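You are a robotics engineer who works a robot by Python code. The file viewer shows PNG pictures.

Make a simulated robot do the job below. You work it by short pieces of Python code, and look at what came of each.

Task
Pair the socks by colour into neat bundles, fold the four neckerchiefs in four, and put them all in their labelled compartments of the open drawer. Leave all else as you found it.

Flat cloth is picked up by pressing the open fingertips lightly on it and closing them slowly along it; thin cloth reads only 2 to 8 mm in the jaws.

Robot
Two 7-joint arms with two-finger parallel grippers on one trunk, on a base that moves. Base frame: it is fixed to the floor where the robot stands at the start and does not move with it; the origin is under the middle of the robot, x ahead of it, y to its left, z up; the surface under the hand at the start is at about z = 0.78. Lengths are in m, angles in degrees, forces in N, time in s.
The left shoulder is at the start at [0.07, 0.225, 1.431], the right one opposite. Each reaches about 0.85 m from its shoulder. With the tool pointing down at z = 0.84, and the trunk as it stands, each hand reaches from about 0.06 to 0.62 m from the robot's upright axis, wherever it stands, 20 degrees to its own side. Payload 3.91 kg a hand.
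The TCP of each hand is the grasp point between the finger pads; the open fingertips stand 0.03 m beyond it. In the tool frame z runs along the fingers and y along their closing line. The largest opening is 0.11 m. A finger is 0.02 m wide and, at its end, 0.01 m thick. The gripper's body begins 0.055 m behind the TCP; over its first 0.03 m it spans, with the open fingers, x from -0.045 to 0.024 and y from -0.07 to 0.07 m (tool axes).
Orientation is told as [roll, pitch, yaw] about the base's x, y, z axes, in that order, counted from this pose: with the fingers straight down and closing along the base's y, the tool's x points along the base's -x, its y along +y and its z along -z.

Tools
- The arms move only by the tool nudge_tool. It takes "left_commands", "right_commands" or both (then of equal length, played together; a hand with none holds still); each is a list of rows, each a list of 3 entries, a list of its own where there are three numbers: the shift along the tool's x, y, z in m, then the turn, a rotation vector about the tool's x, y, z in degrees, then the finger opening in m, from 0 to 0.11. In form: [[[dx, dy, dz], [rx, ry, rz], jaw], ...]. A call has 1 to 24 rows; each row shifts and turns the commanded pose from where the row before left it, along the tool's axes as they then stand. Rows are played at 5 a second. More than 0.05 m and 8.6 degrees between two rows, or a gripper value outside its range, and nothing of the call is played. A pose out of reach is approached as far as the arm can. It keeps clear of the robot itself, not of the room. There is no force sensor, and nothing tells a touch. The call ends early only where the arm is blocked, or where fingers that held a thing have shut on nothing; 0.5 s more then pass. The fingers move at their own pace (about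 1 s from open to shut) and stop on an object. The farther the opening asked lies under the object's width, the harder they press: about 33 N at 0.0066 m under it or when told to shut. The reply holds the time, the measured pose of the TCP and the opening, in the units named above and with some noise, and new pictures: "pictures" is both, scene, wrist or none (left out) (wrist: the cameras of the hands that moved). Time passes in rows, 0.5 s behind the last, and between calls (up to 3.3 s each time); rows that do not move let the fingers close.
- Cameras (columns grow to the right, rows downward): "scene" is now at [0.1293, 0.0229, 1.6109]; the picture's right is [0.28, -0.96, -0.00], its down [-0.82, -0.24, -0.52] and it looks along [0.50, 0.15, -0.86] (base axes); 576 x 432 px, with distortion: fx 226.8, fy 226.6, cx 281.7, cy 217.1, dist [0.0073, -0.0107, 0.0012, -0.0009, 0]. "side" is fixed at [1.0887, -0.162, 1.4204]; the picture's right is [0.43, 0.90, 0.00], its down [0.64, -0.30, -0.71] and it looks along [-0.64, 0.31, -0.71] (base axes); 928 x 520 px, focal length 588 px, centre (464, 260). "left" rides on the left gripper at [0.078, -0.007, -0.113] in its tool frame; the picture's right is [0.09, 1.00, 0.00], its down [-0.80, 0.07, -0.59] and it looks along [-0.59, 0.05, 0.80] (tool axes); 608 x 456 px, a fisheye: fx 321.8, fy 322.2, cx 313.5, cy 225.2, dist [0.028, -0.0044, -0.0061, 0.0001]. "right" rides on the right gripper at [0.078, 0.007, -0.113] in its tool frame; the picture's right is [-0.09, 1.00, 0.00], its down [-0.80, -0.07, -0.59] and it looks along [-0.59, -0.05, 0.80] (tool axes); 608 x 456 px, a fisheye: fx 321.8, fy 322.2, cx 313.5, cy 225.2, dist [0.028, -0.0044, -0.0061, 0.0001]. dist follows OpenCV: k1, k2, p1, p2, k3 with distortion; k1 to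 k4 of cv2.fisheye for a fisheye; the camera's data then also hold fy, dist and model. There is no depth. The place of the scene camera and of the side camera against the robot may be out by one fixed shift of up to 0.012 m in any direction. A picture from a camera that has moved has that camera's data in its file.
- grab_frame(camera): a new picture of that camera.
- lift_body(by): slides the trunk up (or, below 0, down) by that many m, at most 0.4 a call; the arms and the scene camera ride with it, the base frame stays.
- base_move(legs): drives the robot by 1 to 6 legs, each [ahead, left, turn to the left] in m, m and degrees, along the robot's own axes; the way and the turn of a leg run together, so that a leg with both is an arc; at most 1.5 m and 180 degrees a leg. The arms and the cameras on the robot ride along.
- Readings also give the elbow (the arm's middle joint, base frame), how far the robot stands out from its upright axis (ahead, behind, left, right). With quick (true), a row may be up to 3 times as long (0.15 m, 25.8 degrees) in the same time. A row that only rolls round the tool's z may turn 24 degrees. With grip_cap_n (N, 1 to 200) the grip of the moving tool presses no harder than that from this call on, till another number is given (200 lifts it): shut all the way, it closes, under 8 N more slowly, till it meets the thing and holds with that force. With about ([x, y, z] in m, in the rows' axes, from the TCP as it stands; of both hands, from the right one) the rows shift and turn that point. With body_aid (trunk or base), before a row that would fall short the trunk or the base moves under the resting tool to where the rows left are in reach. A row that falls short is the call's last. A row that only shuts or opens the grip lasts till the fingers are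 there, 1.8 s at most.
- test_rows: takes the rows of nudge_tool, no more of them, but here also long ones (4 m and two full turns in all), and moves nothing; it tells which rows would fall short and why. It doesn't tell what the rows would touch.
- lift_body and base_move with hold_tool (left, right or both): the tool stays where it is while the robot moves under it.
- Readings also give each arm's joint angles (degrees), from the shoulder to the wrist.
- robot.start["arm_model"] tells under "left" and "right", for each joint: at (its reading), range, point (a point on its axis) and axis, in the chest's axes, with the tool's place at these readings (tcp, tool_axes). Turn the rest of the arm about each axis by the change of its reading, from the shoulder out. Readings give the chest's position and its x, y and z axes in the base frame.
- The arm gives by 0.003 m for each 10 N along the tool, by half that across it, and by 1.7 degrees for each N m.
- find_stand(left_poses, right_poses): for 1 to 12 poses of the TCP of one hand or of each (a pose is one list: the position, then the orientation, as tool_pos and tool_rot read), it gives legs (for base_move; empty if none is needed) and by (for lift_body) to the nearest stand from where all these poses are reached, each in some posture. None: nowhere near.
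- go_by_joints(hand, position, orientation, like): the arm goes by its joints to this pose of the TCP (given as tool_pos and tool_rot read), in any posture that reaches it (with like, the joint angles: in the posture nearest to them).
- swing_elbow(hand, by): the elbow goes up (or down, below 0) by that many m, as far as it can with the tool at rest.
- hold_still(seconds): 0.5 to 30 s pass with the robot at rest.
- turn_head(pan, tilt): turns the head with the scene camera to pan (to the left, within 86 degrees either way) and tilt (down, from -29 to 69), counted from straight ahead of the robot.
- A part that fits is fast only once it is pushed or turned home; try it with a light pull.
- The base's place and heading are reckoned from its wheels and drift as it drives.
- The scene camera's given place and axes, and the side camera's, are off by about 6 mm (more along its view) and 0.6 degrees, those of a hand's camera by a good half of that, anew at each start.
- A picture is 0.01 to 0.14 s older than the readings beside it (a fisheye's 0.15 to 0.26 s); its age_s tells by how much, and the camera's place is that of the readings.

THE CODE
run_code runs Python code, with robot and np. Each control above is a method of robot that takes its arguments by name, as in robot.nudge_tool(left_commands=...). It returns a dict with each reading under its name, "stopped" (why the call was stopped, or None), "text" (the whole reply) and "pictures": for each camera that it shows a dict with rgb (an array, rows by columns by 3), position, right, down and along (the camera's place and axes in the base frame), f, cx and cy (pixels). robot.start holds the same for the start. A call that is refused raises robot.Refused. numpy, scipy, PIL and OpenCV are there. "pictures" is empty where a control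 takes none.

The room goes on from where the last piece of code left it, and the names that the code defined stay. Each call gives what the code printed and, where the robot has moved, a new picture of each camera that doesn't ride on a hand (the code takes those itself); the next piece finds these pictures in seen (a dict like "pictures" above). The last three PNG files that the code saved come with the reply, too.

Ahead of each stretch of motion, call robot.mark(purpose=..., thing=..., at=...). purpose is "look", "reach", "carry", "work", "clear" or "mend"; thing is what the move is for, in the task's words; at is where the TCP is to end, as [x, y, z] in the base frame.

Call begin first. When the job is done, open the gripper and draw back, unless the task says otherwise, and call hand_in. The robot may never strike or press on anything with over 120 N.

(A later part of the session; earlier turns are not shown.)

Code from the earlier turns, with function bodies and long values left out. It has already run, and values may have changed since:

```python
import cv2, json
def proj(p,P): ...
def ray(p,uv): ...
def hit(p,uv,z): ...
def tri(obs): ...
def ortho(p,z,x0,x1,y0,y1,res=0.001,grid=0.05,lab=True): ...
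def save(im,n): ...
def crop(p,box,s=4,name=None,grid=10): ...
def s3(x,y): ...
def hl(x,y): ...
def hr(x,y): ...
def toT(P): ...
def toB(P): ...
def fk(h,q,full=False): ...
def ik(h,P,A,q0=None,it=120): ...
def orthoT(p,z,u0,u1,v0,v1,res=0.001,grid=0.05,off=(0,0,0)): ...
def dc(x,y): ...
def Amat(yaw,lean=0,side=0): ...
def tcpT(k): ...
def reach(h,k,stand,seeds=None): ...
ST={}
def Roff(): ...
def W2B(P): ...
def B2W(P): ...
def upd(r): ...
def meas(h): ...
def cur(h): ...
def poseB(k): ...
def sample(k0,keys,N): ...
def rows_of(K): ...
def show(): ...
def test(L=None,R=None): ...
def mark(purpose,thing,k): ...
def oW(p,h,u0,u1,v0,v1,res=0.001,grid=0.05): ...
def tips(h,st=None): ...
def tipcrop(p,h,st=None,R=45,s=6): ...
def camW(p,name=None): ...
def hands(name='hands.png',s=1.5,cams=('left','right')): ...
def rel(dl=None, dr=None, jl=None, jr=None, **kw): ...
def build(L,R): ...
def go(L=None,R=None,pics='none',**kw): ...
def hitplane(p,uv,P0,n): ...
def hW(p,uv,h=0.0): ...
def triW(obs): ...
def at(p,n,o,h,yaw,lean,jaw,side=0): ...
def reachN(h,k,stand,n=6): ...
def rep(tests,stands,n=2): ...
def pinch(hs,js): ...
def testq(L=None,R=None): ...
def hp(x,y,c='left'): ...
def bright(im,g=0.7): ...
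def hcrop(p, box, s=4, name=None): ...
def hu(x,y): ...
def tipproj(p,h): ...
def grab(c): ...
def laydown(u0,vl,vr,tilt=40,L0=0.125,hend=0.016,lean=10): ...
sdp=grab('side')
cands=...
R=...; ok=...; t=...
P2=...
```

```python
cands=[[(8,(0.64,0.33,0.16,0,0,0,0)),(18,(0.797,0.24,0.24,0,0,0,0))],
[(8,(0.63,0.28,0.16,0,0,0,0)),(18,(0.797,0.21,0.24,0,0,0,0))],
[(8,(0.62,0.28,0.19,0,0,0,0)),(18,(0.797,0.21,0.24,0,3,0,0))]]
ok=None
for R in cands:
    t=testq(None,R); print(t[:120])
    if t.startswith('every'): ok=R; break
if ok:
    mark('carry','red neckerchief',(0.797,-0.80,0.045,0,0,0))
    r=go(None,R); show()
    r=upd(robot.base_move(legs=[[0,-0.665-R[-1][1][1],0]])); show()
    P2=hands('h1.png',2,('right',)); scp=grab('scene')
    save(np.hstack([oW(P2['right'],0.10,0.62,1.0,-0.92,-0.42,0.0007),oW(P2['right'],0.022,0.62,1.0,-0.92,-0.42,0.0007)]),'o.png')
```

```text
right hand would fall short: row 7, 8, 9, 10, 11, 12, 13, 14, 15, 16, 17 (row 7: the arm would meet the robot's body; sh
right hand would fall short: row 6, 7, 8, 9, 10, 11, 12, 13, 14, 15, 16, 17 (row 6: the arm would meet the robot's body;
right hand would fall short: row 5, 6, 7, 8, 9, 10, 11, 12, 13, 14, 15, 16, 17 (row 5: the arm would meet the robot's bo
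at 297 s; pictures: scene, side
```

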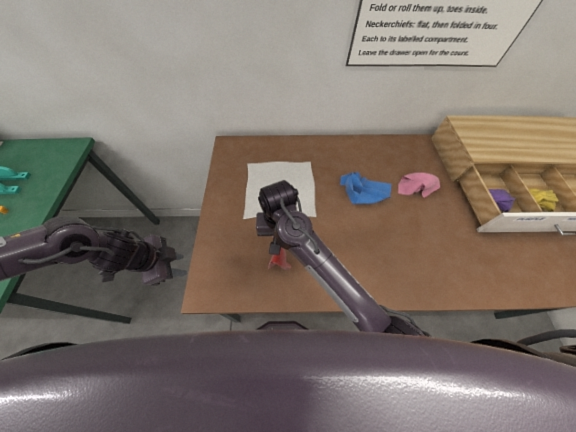

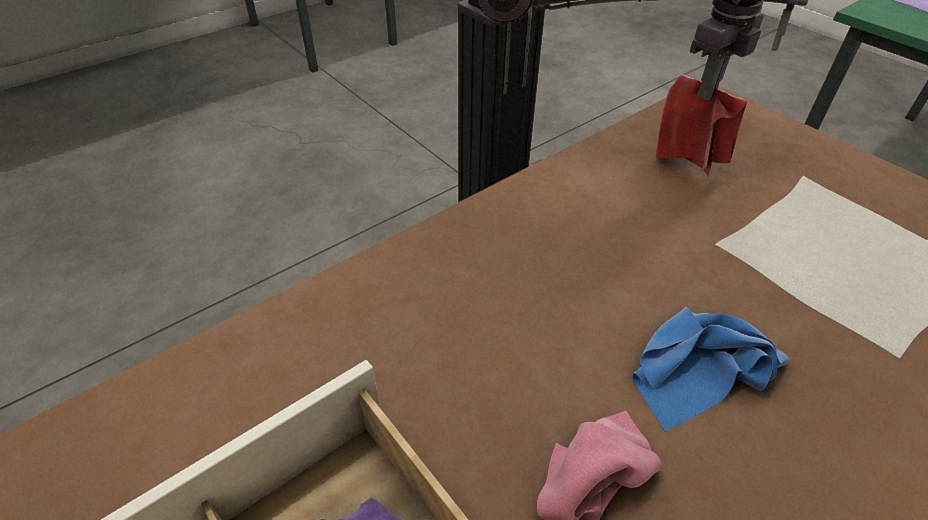

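```python
for h,lean,u in [(0.24,0,0.797),(0.24,4,0.797),(0.24,8,0.797),(0.22,0,0.797),(0.22,0,0.81),(0.2,0,0.797),(0.17,0,0.797),(0.17,0,0.75),(0.17,0,0.72)]:
    R=[(7,(0.68,0.38,0.14,0,lean*0.6,0,0)),(13,(u-0.005,0.26,0.15,0,lean,0,0)),(20,(u,0.24,h,0,lean,0,0))]
    print(h,lean,u,testq(None,R)[:130])
```

```text
0.24 0 0.797 right hand would fall short: row 16 (row 16: the arm would meet the robot's body; short by 0.016 m and 0.0 degrees; another postur
0.24 4 0.797 right hand would fall short: row 17 (row 17: the arm would meet the robot's body; short by 0.018 m and 0.0 degrees; another postur
0.24 8 0.797 right hand would fall short: row 18 (row 18: the arm would meet the robot's body; short by 0.016 m and 0.0 degrees; another postur
0.22 0 0.797 right hand would fall short: row 17 (row 17: the arm would meet the robot's body; short by 0.015 m and 0.0 degrees; another postur
0.22 0 0.81 right hand would fall short: row 17 (row 17: the arm would meet the robot's body; short by 0.006 m and 0.0 degrees; another postur
0.2 0 0.797 right hand would fall short: row 16 (row 16: the arm would meet the robot's body; short by 0.01 m and 0.0 degrees; another posture
0.17 0 0.797 every row is in reach
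0.17 0 0.75 right hand would fall short: row 16 (row 16: the arm would meet the robot's body; short by 0.005 m and 0.0 degrees; another postur
0.17 0 0.72 right hand would fall short: row 11, 15, 16, 17, 18 (row 11: the arm would meet the robot's body; short by 0.023 m and 0.0 degrees
at 297 s; pictures: scene, side
```

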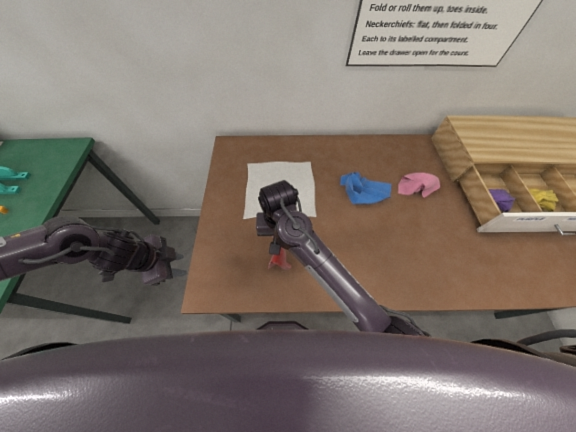

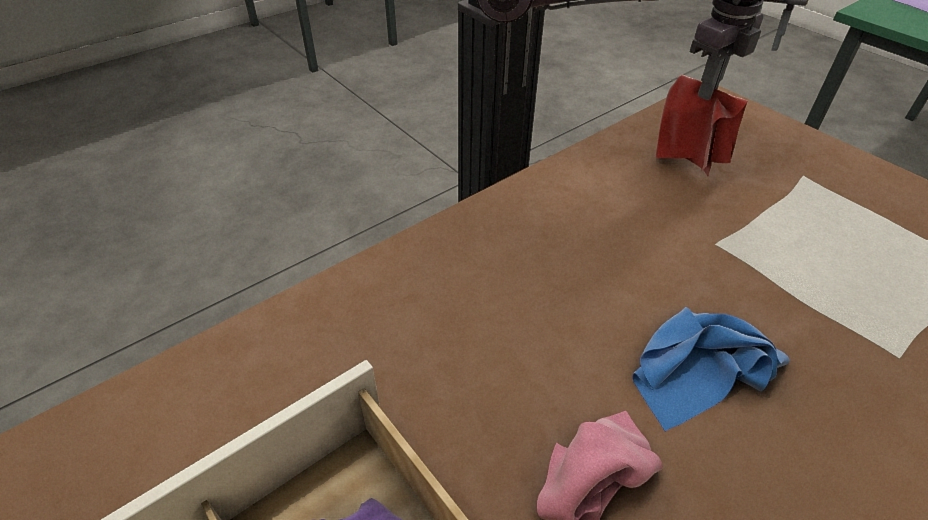

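```python
mark('carry','red neckerchief',(0.797,-0.80,0.045,0,0,0))
r=upd(robot.lift_body(by=0.07)); show()
R=[(7,(0.68,0.38,0.21,0,0,0,0)),(13,(0.785,0.27,0.22,0,0,0,0)),(17,(0.797,0.25,0.238,0,0,0,0))]
t=testq(None,R); print(t)
if t.startswith('every'):
    r=go(None,R)
    r=upd(robot.base_move(legs=[[0,-0.925,0]])); show()
    P2=hands('h1.png',2,('right',)); scp=grab('scene')
    save(np.hstack([oW(P2['right'],0.10,0.62,1.0,-0.92,-0.42,0.0007),oW(P2['right'],0.022,0.62,1.0,-0.92,-0.42,0.0007)]),'o.png')
```

```text
left uvh [0.5207 0.7499 0.1891] ypr [-70.5  15.2   5.3] w 0.0386 q [59.8, 83.5, -99.2, 120.8, -40.6, -15.8, 46.2]
right uvh [0.583  0.4693 0.2096] ypr [ 0.1 -0.1 -0.3] w 0.0025 q [7.3, -0.7, -39.7, 98.8, 14.8, -105.5, 25.0]
t 298.1 base [0.18  0.463] 0.0 chest z 1.4323 stopped None
every row is in reach
   right off [-169.4  179.   -27.4] [ 0.1 -0.  -0.4] w 0.0025
STOPPED stopped in row 6 (right hand): the arm was blocked (arm near the robot's body); the commanded pose is now the measured one
["stopped in row 6 (right hand): the arm was blocked (arm near the robot's body); the commanded pose is now the measured one"]
left uvh [ 0.5195 -0.1634  0.1891] ypr [-69.7  15.3   5.2] w 0.0386 q [59.8, 83.7, -99.2, 120.9, -40.6, -15.7, 46.1]
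right uvh [ 0.6313 -0.4832  0.2098] ypr [ 0.8 -0.1 -0.5] w 0.0025 q [9.3, -2.8, -28.9, 95.0, 7.1, -104.7, 21.9]
t 305.3 base [ 0.181 -0.453] 0.7 chest z 1.4324 stopped None
at 306 s; pictures: scene, side, h1.png, o.png
```

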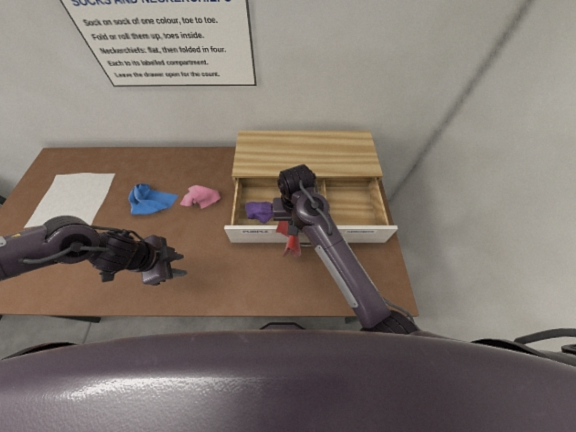

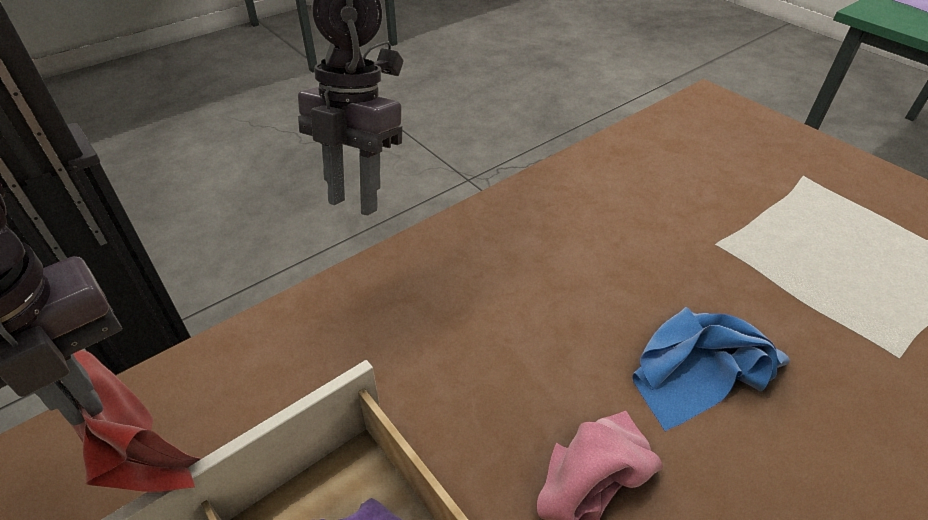

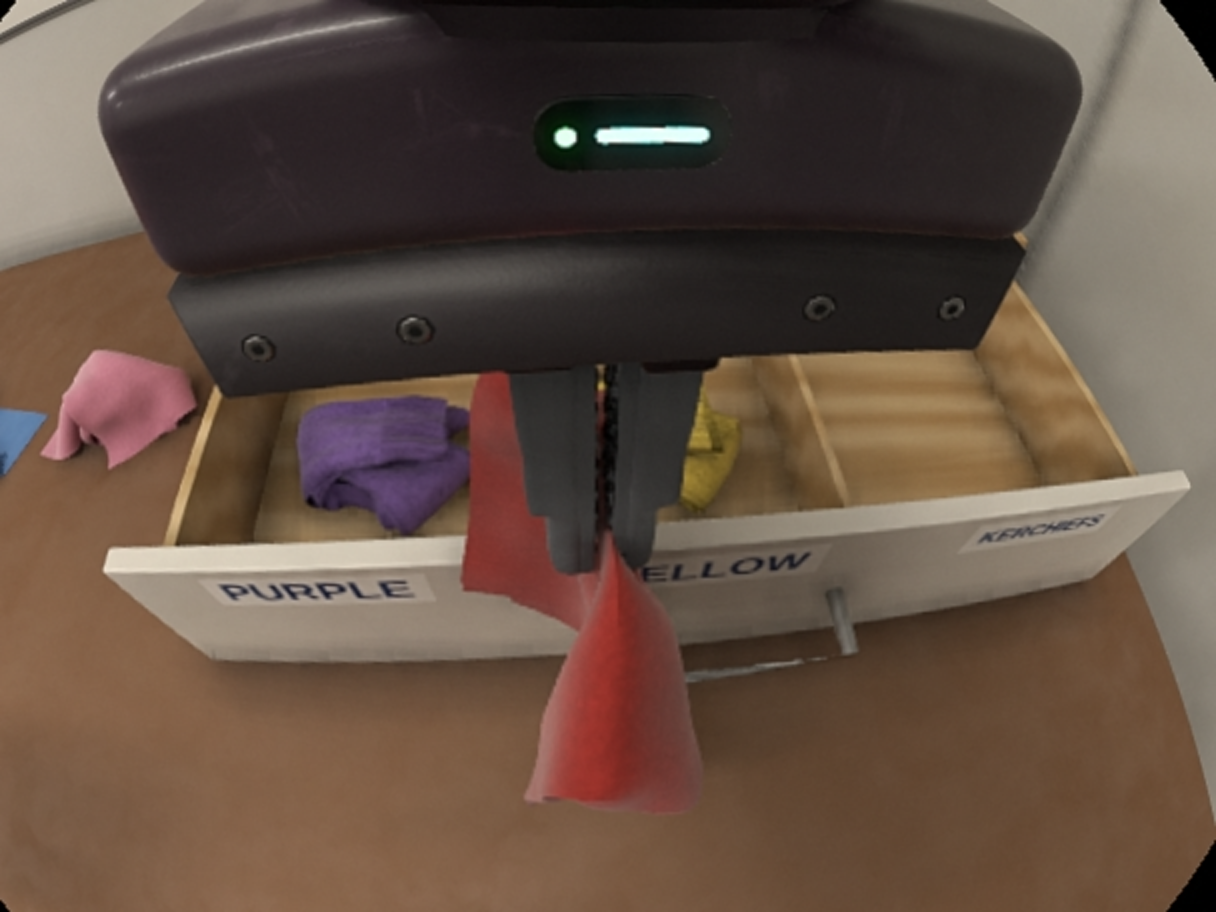

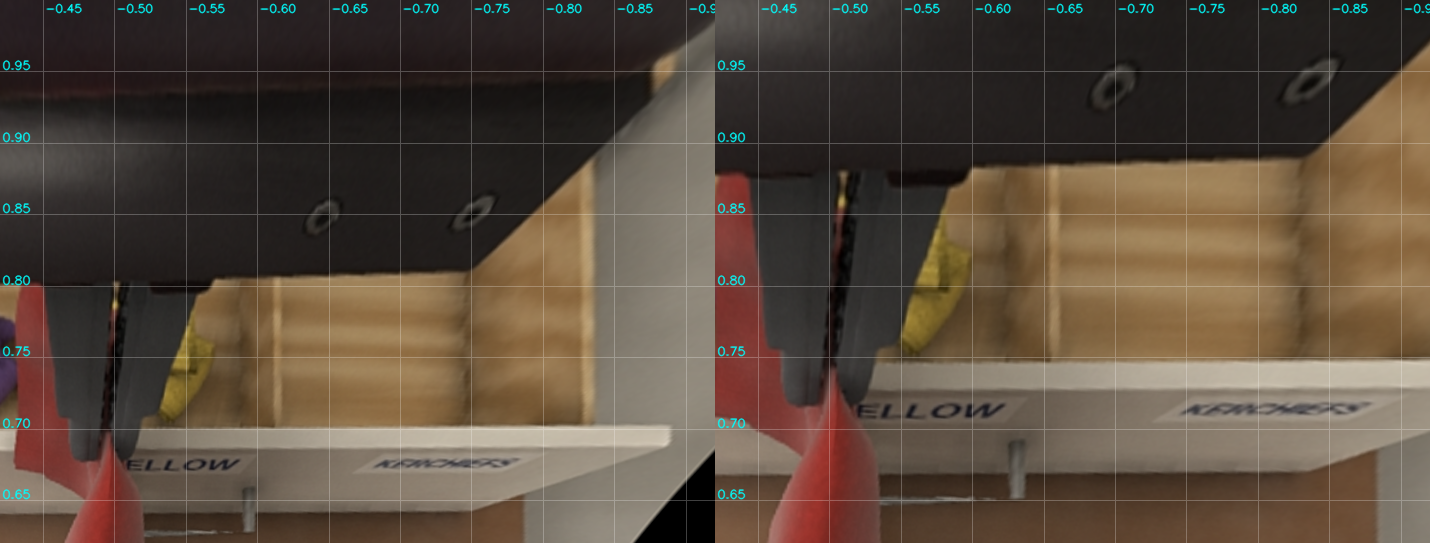

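```python
_go2=go
def go(L=None,R=None,soft=False,**kw):
    r=_go2(L,R,**kw)
    if r['stopped'] and not soft: raise RuntimeError('stopped: '+str(r['stopped']))
    return r
mark('mend','red neckerchief',(0.797,-0.66,0.24,0,0,0))
r=upd(robot.swing_elbow(hand='right',by=0.16)); print(r['stopped'],ST['right_elbow']); show()
R=[(6,(0.625,-0.50,0.265,0,0,0,0)),(12,(0.72,-0.59,0.27,0,0,0,0)),(18,(0.797,-0.665,0.24,0,0,0,0))]
print(testq(None,R))
```

```text
None [0.461, -0.562, 1.14]
left uvh [ 0.5196 -0.1651  0.1896] ypr [-69.7  15.3   5.2] w 0.0386 q [59.8, 83.6, -99.2, 121.0, -40.7, -15.8, 46.1]
right uvh [ 0.6315 -0.4847  0.21  ] ypr [ 0.8 -0.1 -0.4] w 0.0025 q [9.3, -2.8, -28.9, 95.0, 7.1, -104.7, 21.8]
t 306.1 base [ 0.181 -0.454] 0.7 chest z 1.4324 stopped None
right hand would fall short: row 8, 9, 10, 11, 12, 13, 14, 15, 16, 17, 18 (row 8: the arm would meet the robot's body; short by 0.015 m and 0.0 degrees; another posture of the arm reaches the last pose; with body_aid the robot loo
at 306 s; pictures: scene, side
```

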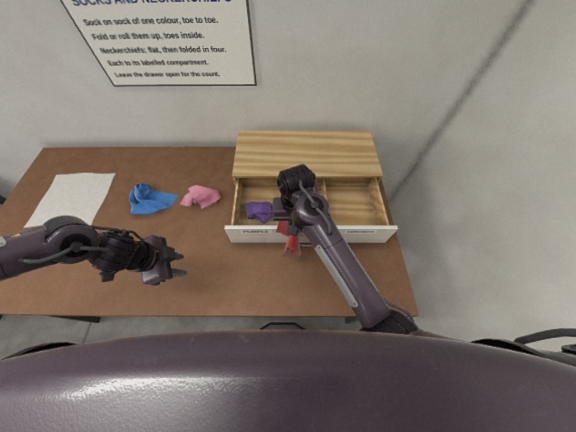

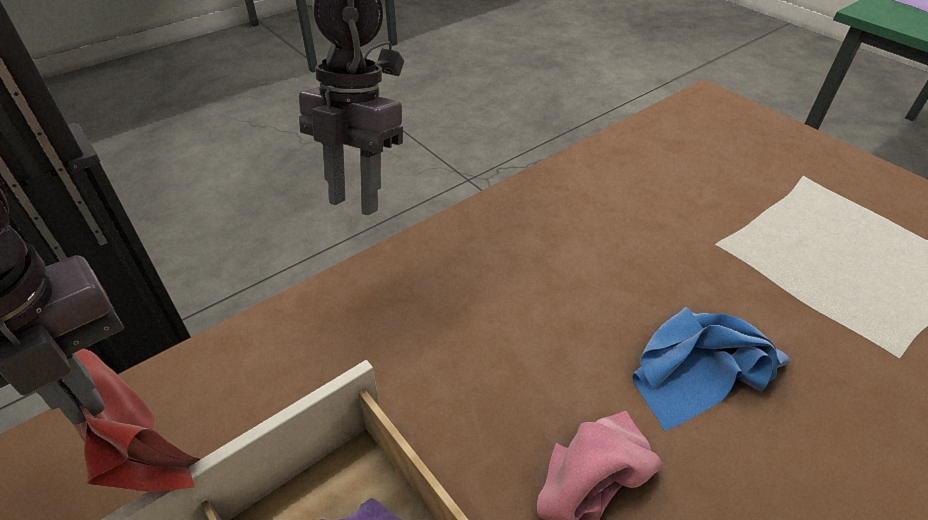

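```python
print([l for l in r['text'].split('\n') if not l.startswith(('left_','right_','t:','chest','trunk','robot x','stands','head'))])
def path(dl):
    return [(3,(0.628,-0.487,0.215,0,9+dl*0.5,0,0)),(8,(0.635,-0.51,0.262,0,21+dl,0,0)),(14,(0.725,-0.595,0.265,0,21+dl,0,0)),(21,(0.797,-0.668,0.225,0,9+dl,0,0))]
for dl in (0,-3,-6,-9): print(dl,testq(None,path(dl))[:140])
```

```text
['right hand out of reach, approached as far as the arm can: row 1']
0 every row is in reach
-3 every row is in reach
-6 every row is in reach
-9 every row is in reach
at 306 s; pictures: scene, side
```

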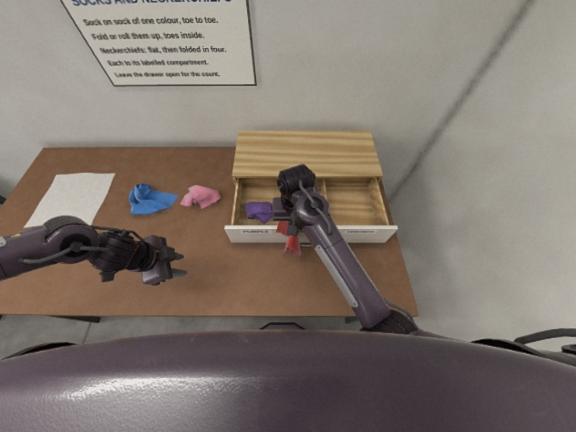

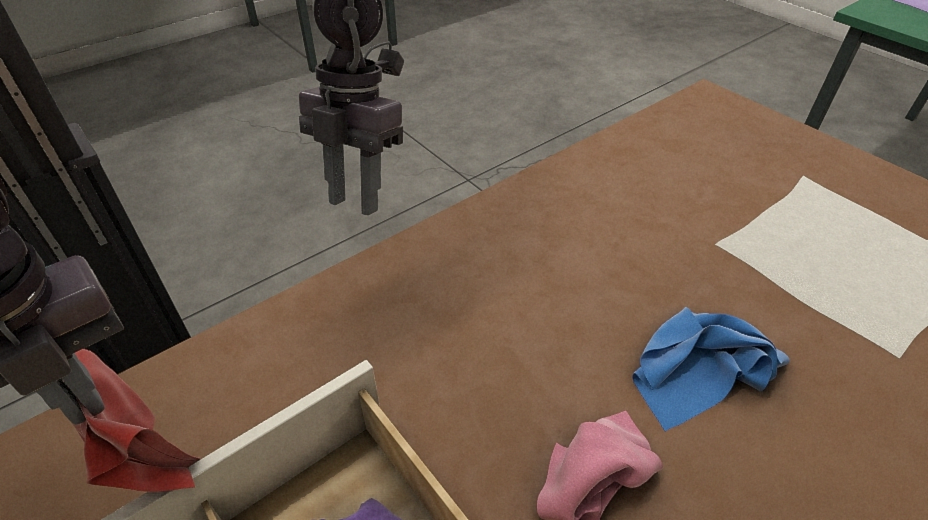

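```python
R=[(3,(0.628,-0.487,0.217,0,8,0,0)),(8,(0.635,-0.51,0.272,0,19,0,0)),(14,(0.735,-0.60,0.275,0,18,0,0)),(21,(0.797,-0.675,0.228,0,4,0,0))]
t=testq(None,R); print(t); assert t.startswith('every')
mark('carry','red neckerchief',(0.797,-0.79,0.045,0,0,0))
r=go(None,R); show()
r=upd(robot.lift_body(by=-0.07)); show()
P2=hands('h1.png',2,('right',)); scp=grab('scene')
save(np.hstack([oW(P2['right'],0.10,0.62,1.0,-0.92,-0.5,0.0007),oW(P2['right'],0.022,0.62,1.0,-0.92,-0.5,0.0007)]),'o.png')
```

```text
every row is in reach
   right off [-0.3 -0.3 -0.3] [0.2 0.2 0.1] w 0.0025
left uvh [ 0.5197 -0.1655  0.1897] ypr [-69.7  15.3   5.3] w 0.0386 q [59.8, 83.9, -99.3, 121.1, -40.5, -15.7, 46.0]
right uvh [ 0.7967 -0.6753  0.2277] ypr [0.2 4.2 0.1] w 0.0025 q [29.8, 0.1, 0.4, 70.9, 0.3, -96.3, -0.3]
t 310.6 base [ 0.181 -0.454] 0.7 chest z 1.4324 stopped None
left uvh [ 0.5197 -0.165   0.1198] ypr [-69.7  15.3   5.3] w 0.0386 q [58.3, 83.8, -97.8, 120.9, -40.5, -15.7, 45.8]
right uvh [ 0.7965 -0.675   0.1586] ypr [0.1 4.1 0. ] w 0.0025 q [30.0, 0.2, -1.3, 70.6, 7.6, -96.3, -5.9]
t 312.1 base [ 0.181 -0.454] 0.7 chest z 1.3629 stopped None
at 313 s; pictures: scene, side, h1.png, o.png
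```

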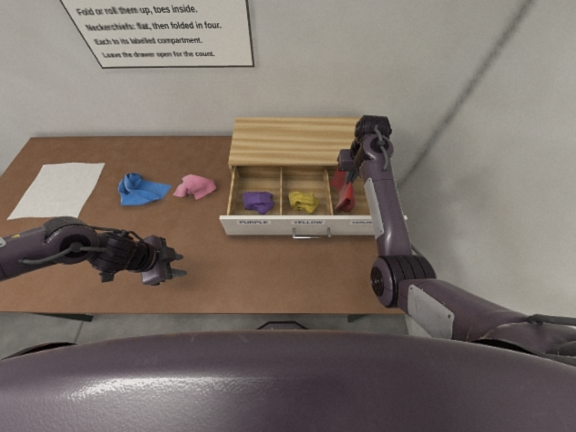

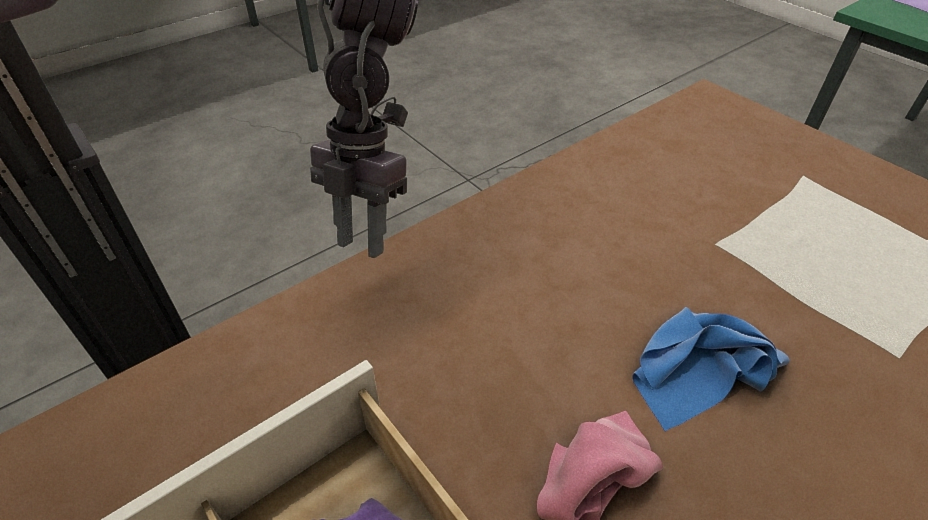

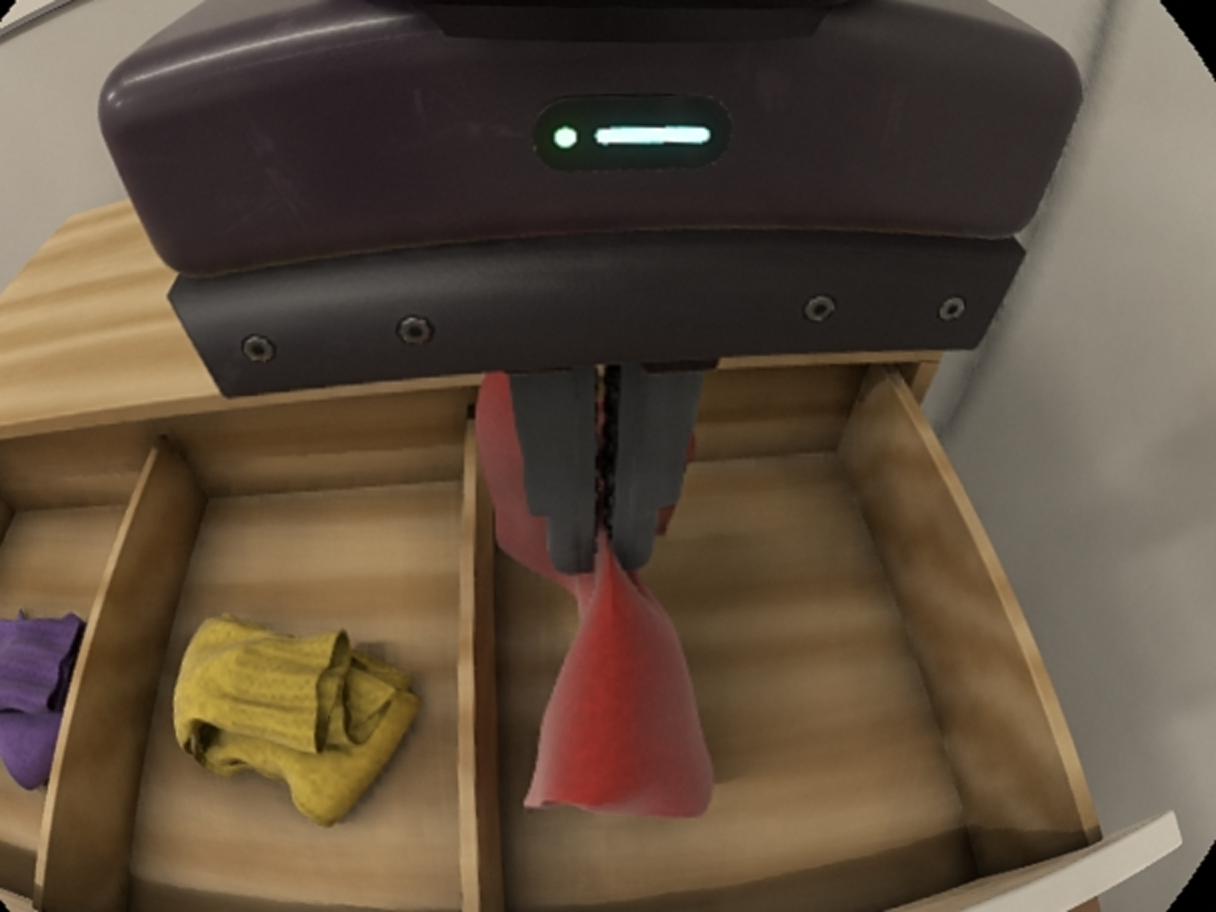

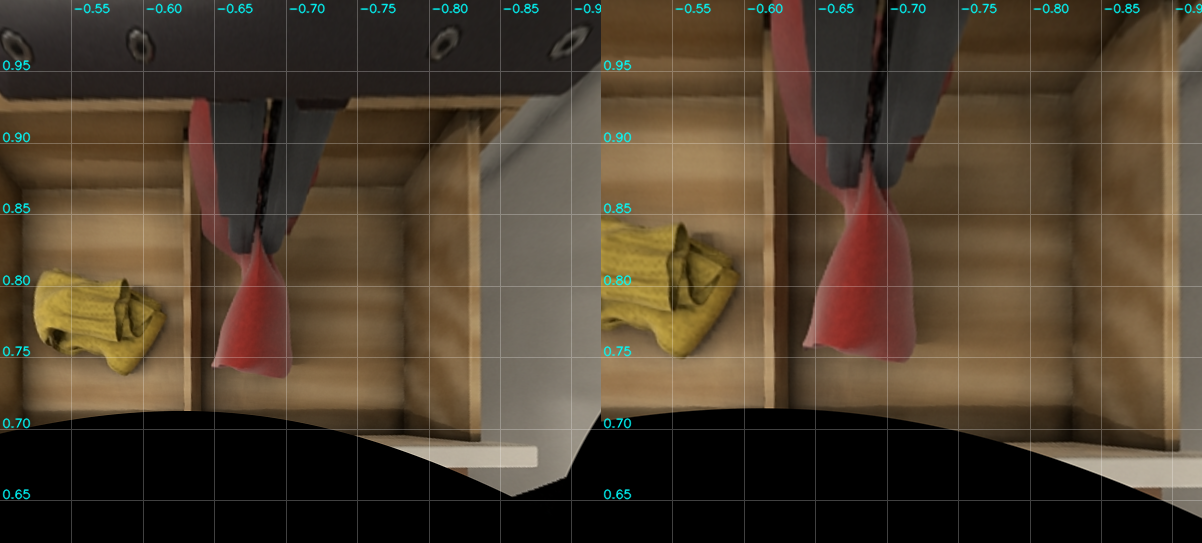

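```python
def drawer_sweep(u=0.80,v0=-0.657,f=0.0,L0=0.115,v1=-0.785,tilt=12,yaw=0):
    hc=0.022+f+L0; he=0.046+f
    s=v1-v0
    return [(3,(u,v0,hc+0.004,yaw,1,0,0)),(6,(u,v0+0.09*s,hc-0.010,yaw,0,1,0)),(10,(u,v0+0.34*s,hc-0.033,yaw,0,tilt*0.33,0)),(14,(u,v0+0.61*s,he+0.032,yaw,0,tilt*0.6,0)),(18,(u,v0+0.85*s,he+0.011,yaw,0,tilt*0.85,0)),(22,(u,v1,he,yaw,0,tilt,0))]
R=drawer_sweep()
t=testq(None,R); print(t); assert t.startswith('every')
r=go(None,R); show()
P2=hands('h1.png',2,('right',)); scp=grab('scene')
save(bright(crop(scp,(310,150,420,240),8)),'c.png')
```

```text
every row is in reach
   right off [ 1.5 -0.6 -2.5] [ 0.1 -0.1  0.2] w 0.0024
left uvh [ 0.5197 -0.1654  0.1194] ypr [-69.7  15.2   5.2] w 0.0386 q [58.3, 83.8, -97.8, 120.9, -40.4, -15.7, 45.7]
right uvh [ 0.8015 -0.7856  0.0435] ypr [ 0.1 -0.1 12.2] w 0.0024 q [45.8, 9.2, 23.4, 25.9, -3.4, -76.1, -18.7]
t 318.2 base [ 0.181 -0.454] 0.7 chest z 1.3629 stopped None
at 318 s; pictures: scene, side, h1.png, c.png
```

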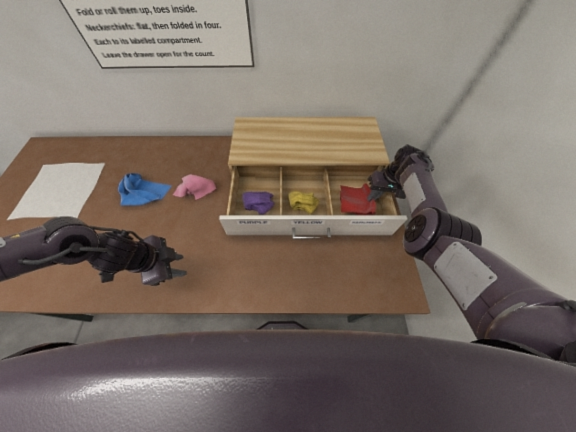

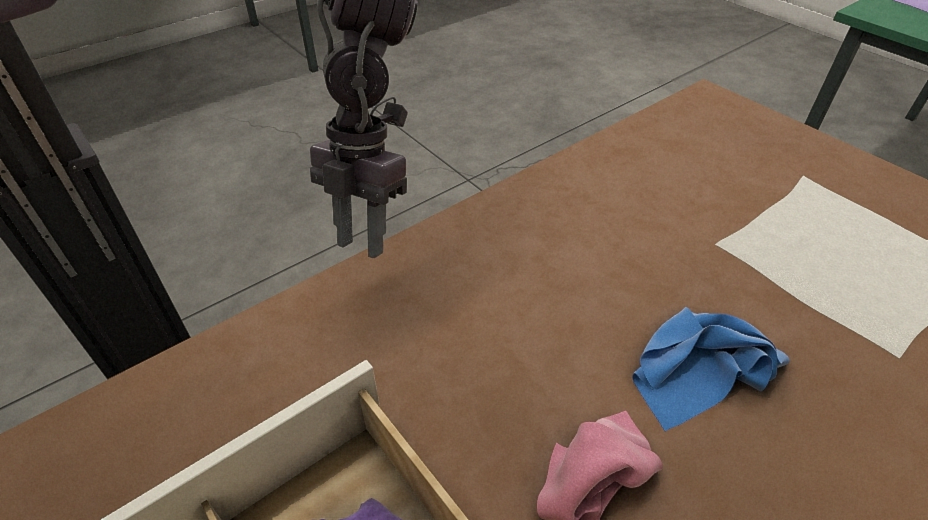

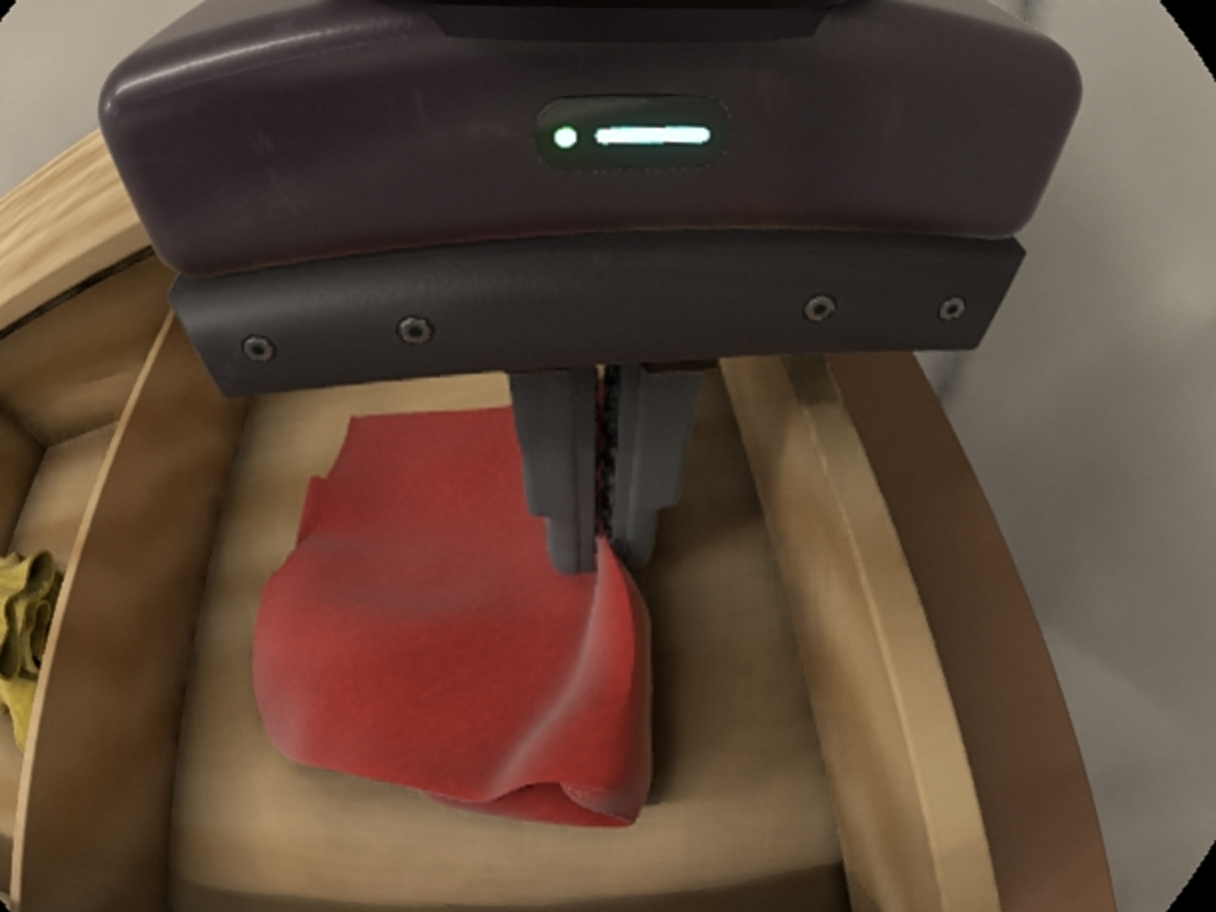

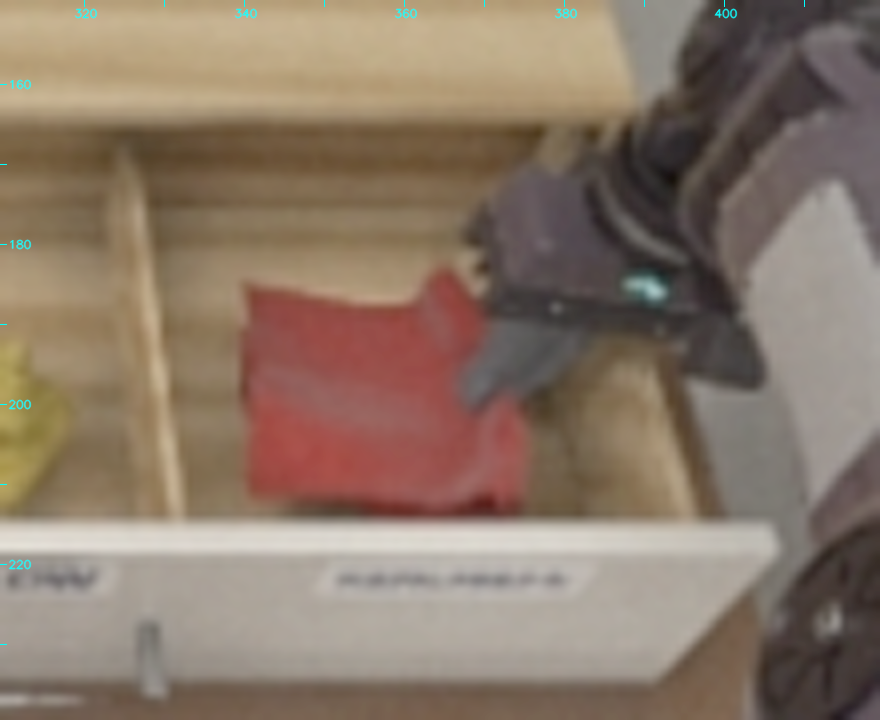

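```python
def enh(im):
    lab=cv2.cvtColor(im,cv2.COLOR_RGB2LAB); lab[...,0]=cv2.createCLAHE(3.0,(3,3)).apply(lab[...,0]); return cv2.cvtColor(lab,cv2.COLOR_LAB2RGB)
def avg(c,n=4):
    ps=[grab(c) for _ in range(n)]; p=dict(ps[0]); p['rgb']=np.mean([q['rgb'] for q in ps],0).round().astype(np.uint8); return p
pr=avg('right')
save(np.hstack([enh(hcrop(pr,(110,185,350,430),4)),enh(oW(pr,0.026,0.69,0.935,-0.85,-0.61,0.00025,0.02))[:980]]),'c.png')
```

```text
at 318 s; pictures: c.png
```

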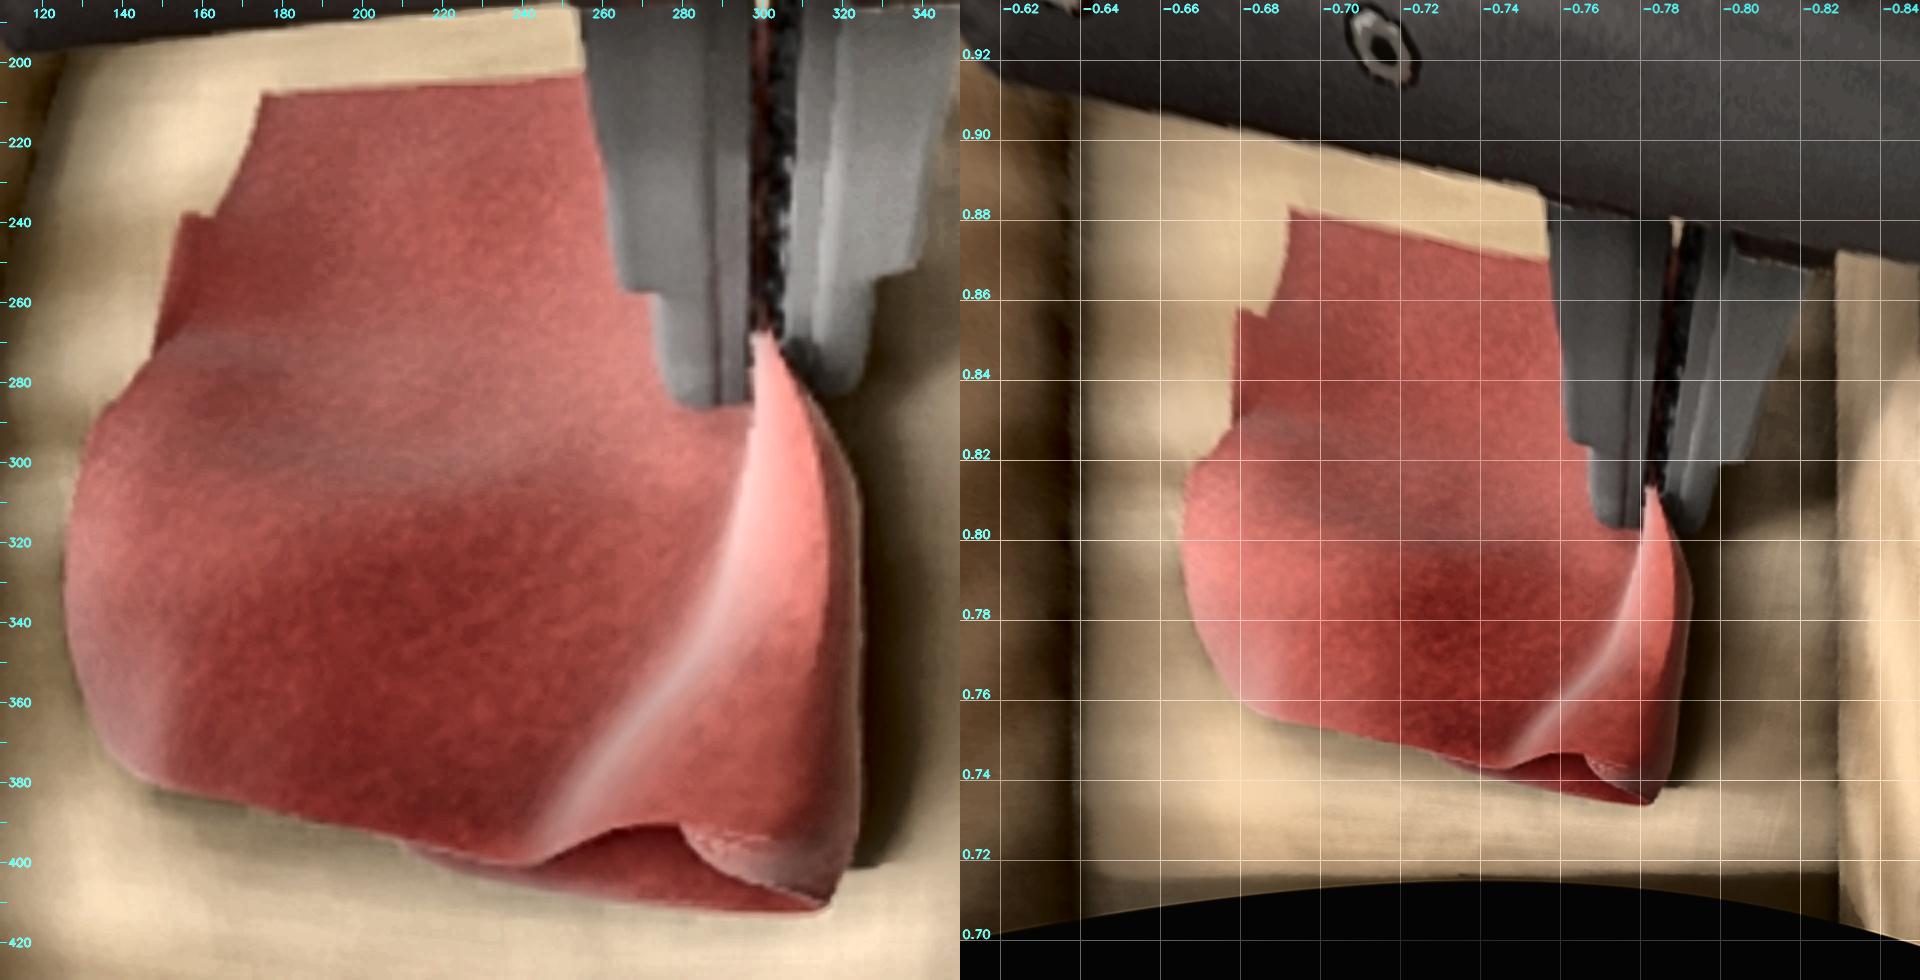

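```python
R=[(5,(0.80,-0.745,0.105,0,1,6,0)),(10,(0.80,-0.68,0.18,0,6,0,0)),(14,(0.80,-0.62,0.20,0,8,0,0)),(19,(0.80,-0.585,0.195,0,7,0,0))]
t=testq(None,R); print(t)
print(testq(None,[(a,b[:4]+(b[4]-4,)+b[5:]) for a,b in R]))
assert t.startswith('every')
mark('mend','red neckerchief',(0.80,-0.785,0.045,0,0,10))
r=go(None,R); show()
P2=hands('h1.png',1.5,('right',)); scp=grab('scene')
save(bright(crop(scp,(280,130,420,240),7)),'c.png')
```

```text
every row is in reach
every row is in reach
   right off [-0.5  1.   0.2] [-0.   0.2 -0.3] w 0.0024
left uvh [ 0.5196 -0.1651  0.1193] ypr [-69.8  15.3   5.2] w 0.0386 q [58.3, 83.7, -97.8, 120.9, -40.5, -15.8, 45.8]
right uvh [ 0.7995 -0.584   0.1952] ypr [-0.   7.2 -0.3] w 0.0024 q [31.2, -4.6, -5.9, 74.2, -14.4, -98.7, 22.1]
t 322.9 base [ 0.181 -0.454] 0.7 chest z 1.363 stopped None
at 324 s; pictures: scene, side, h1.png, c.png
```

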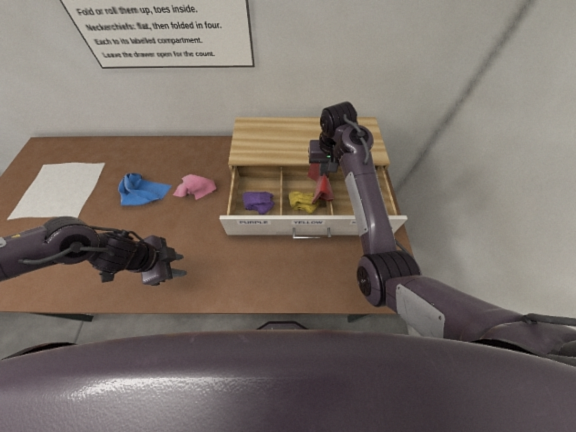

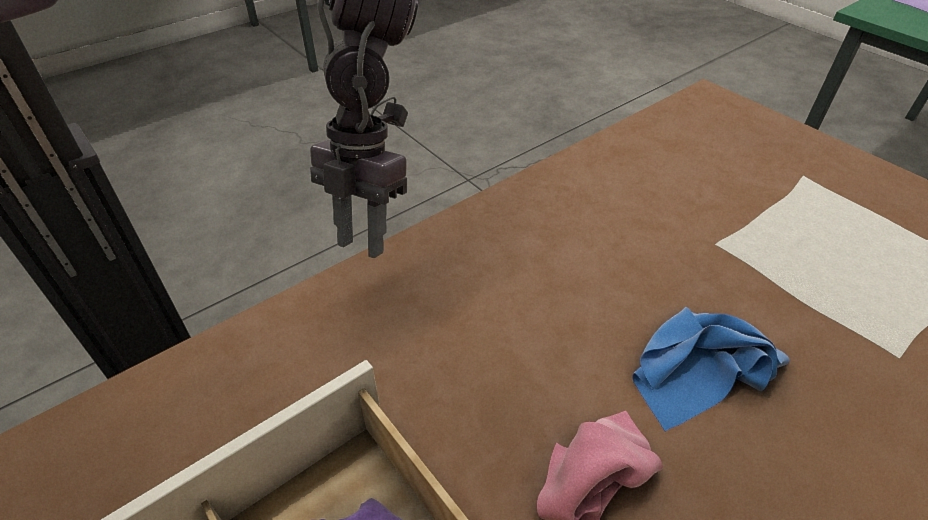

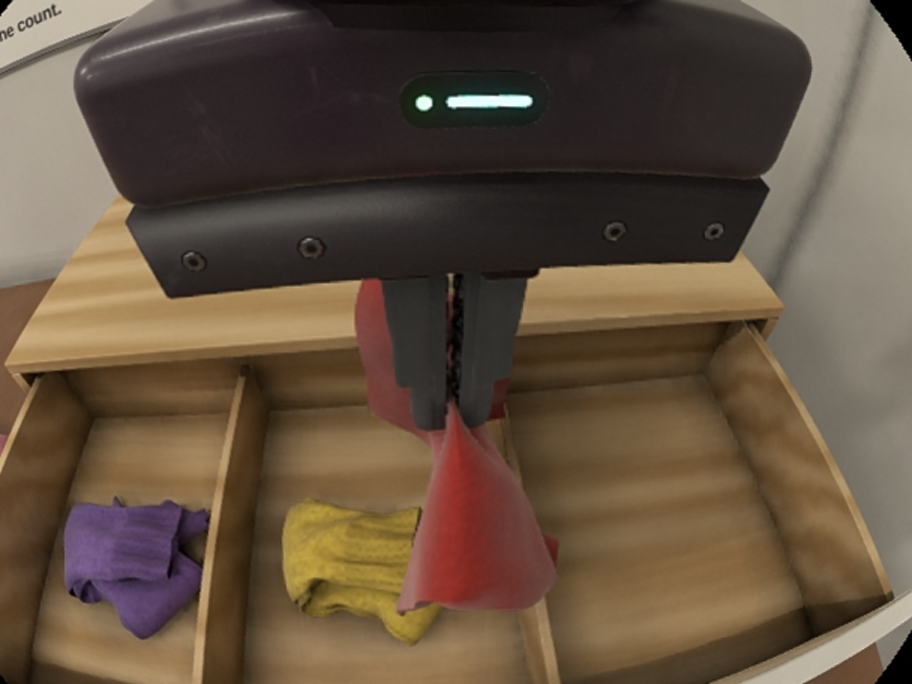

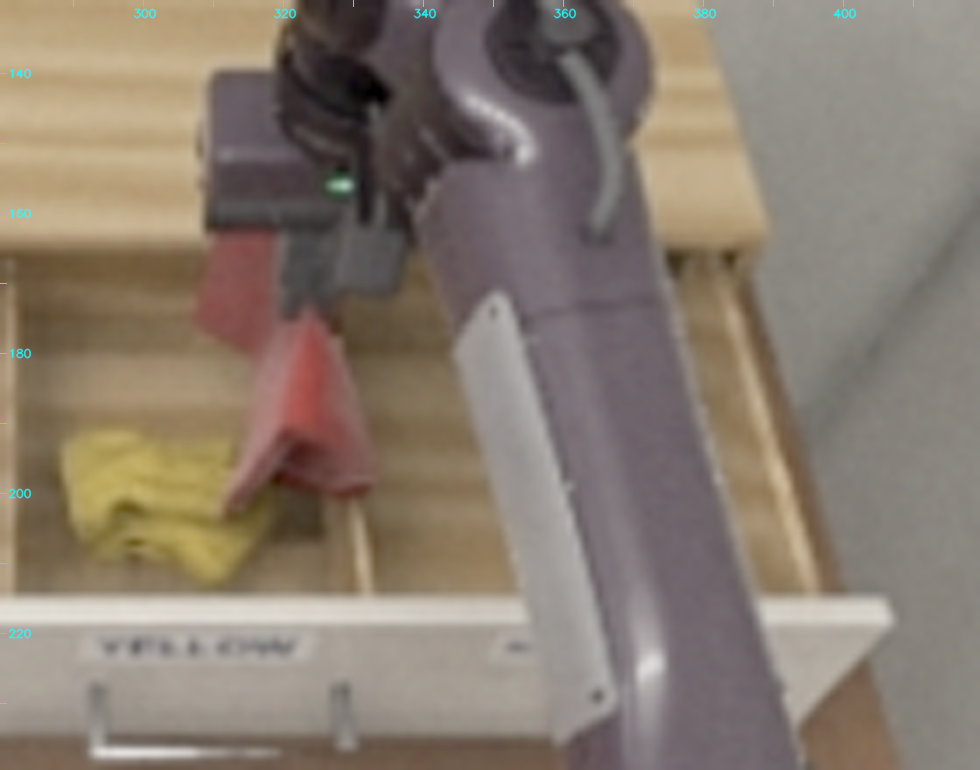

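```python
def comb(u=0.80,f=0.0,v1=-0.785,tilt=12,t0=0,yaw=0):
    return [(t0+3,(u,-0.585,0.178,yaw,3,0,0)),(t0+6,(u,-0.63,0.155,yaw,0,0,0)),(t0+9,(u,-0.675,0.118,yaw,0,3,0)),(t0+12,(u,-0.718,0.083+f*0.5,yaw,0,tilt*0.5,0)),(t0+15,(u,-0.757,0.058+f,yaw,0,tilt*0.8,0)),(t0+19,(u,v1,0.047+f,yaw,0,tilt,0))]
R=[(4,(0.80,-0.553,0.193,0,5,0,0))]+comb(t0=5)
t=testq(None,R); print(t); assert t.startswith('every')
r=go(None,R); show()
pr=avg('right',3); scp=avg('scene',3)
save(np.hstack([enh(hcrop(pr,(110,185,350,430),4)),enh(crop(scp,(320,150,408,238),11))[:968].tolist()+[[[0,0,0]]*968]*12]).astype(np.uint8),'c.png')
```

```text
every row is in reach
   right off [-2.1  0.3 -0.6] [-0.  -0.1 -0.1] w 0.0024
left uvh [ 0.5197 -0.1653  0.1194] ypr [-69.7  15.2   5.3] w 0.0386 q [58.2, 83.8, -97.8, 120.8, -40.4, -15.7, 45.7]
right uvh [ 0.7979 -0.7847  0.0464] ypr [-0.  -0.1 11.9] w 0.0024 q [44.2, 11.5, 20.6, 27.4, -19.8, -76.0, -2.7]
t 329.5 base [ 0.181 -0.454] 0.7 chest z 1.363 stopped None
at 330 s; pictures: scene, side, c.png
```

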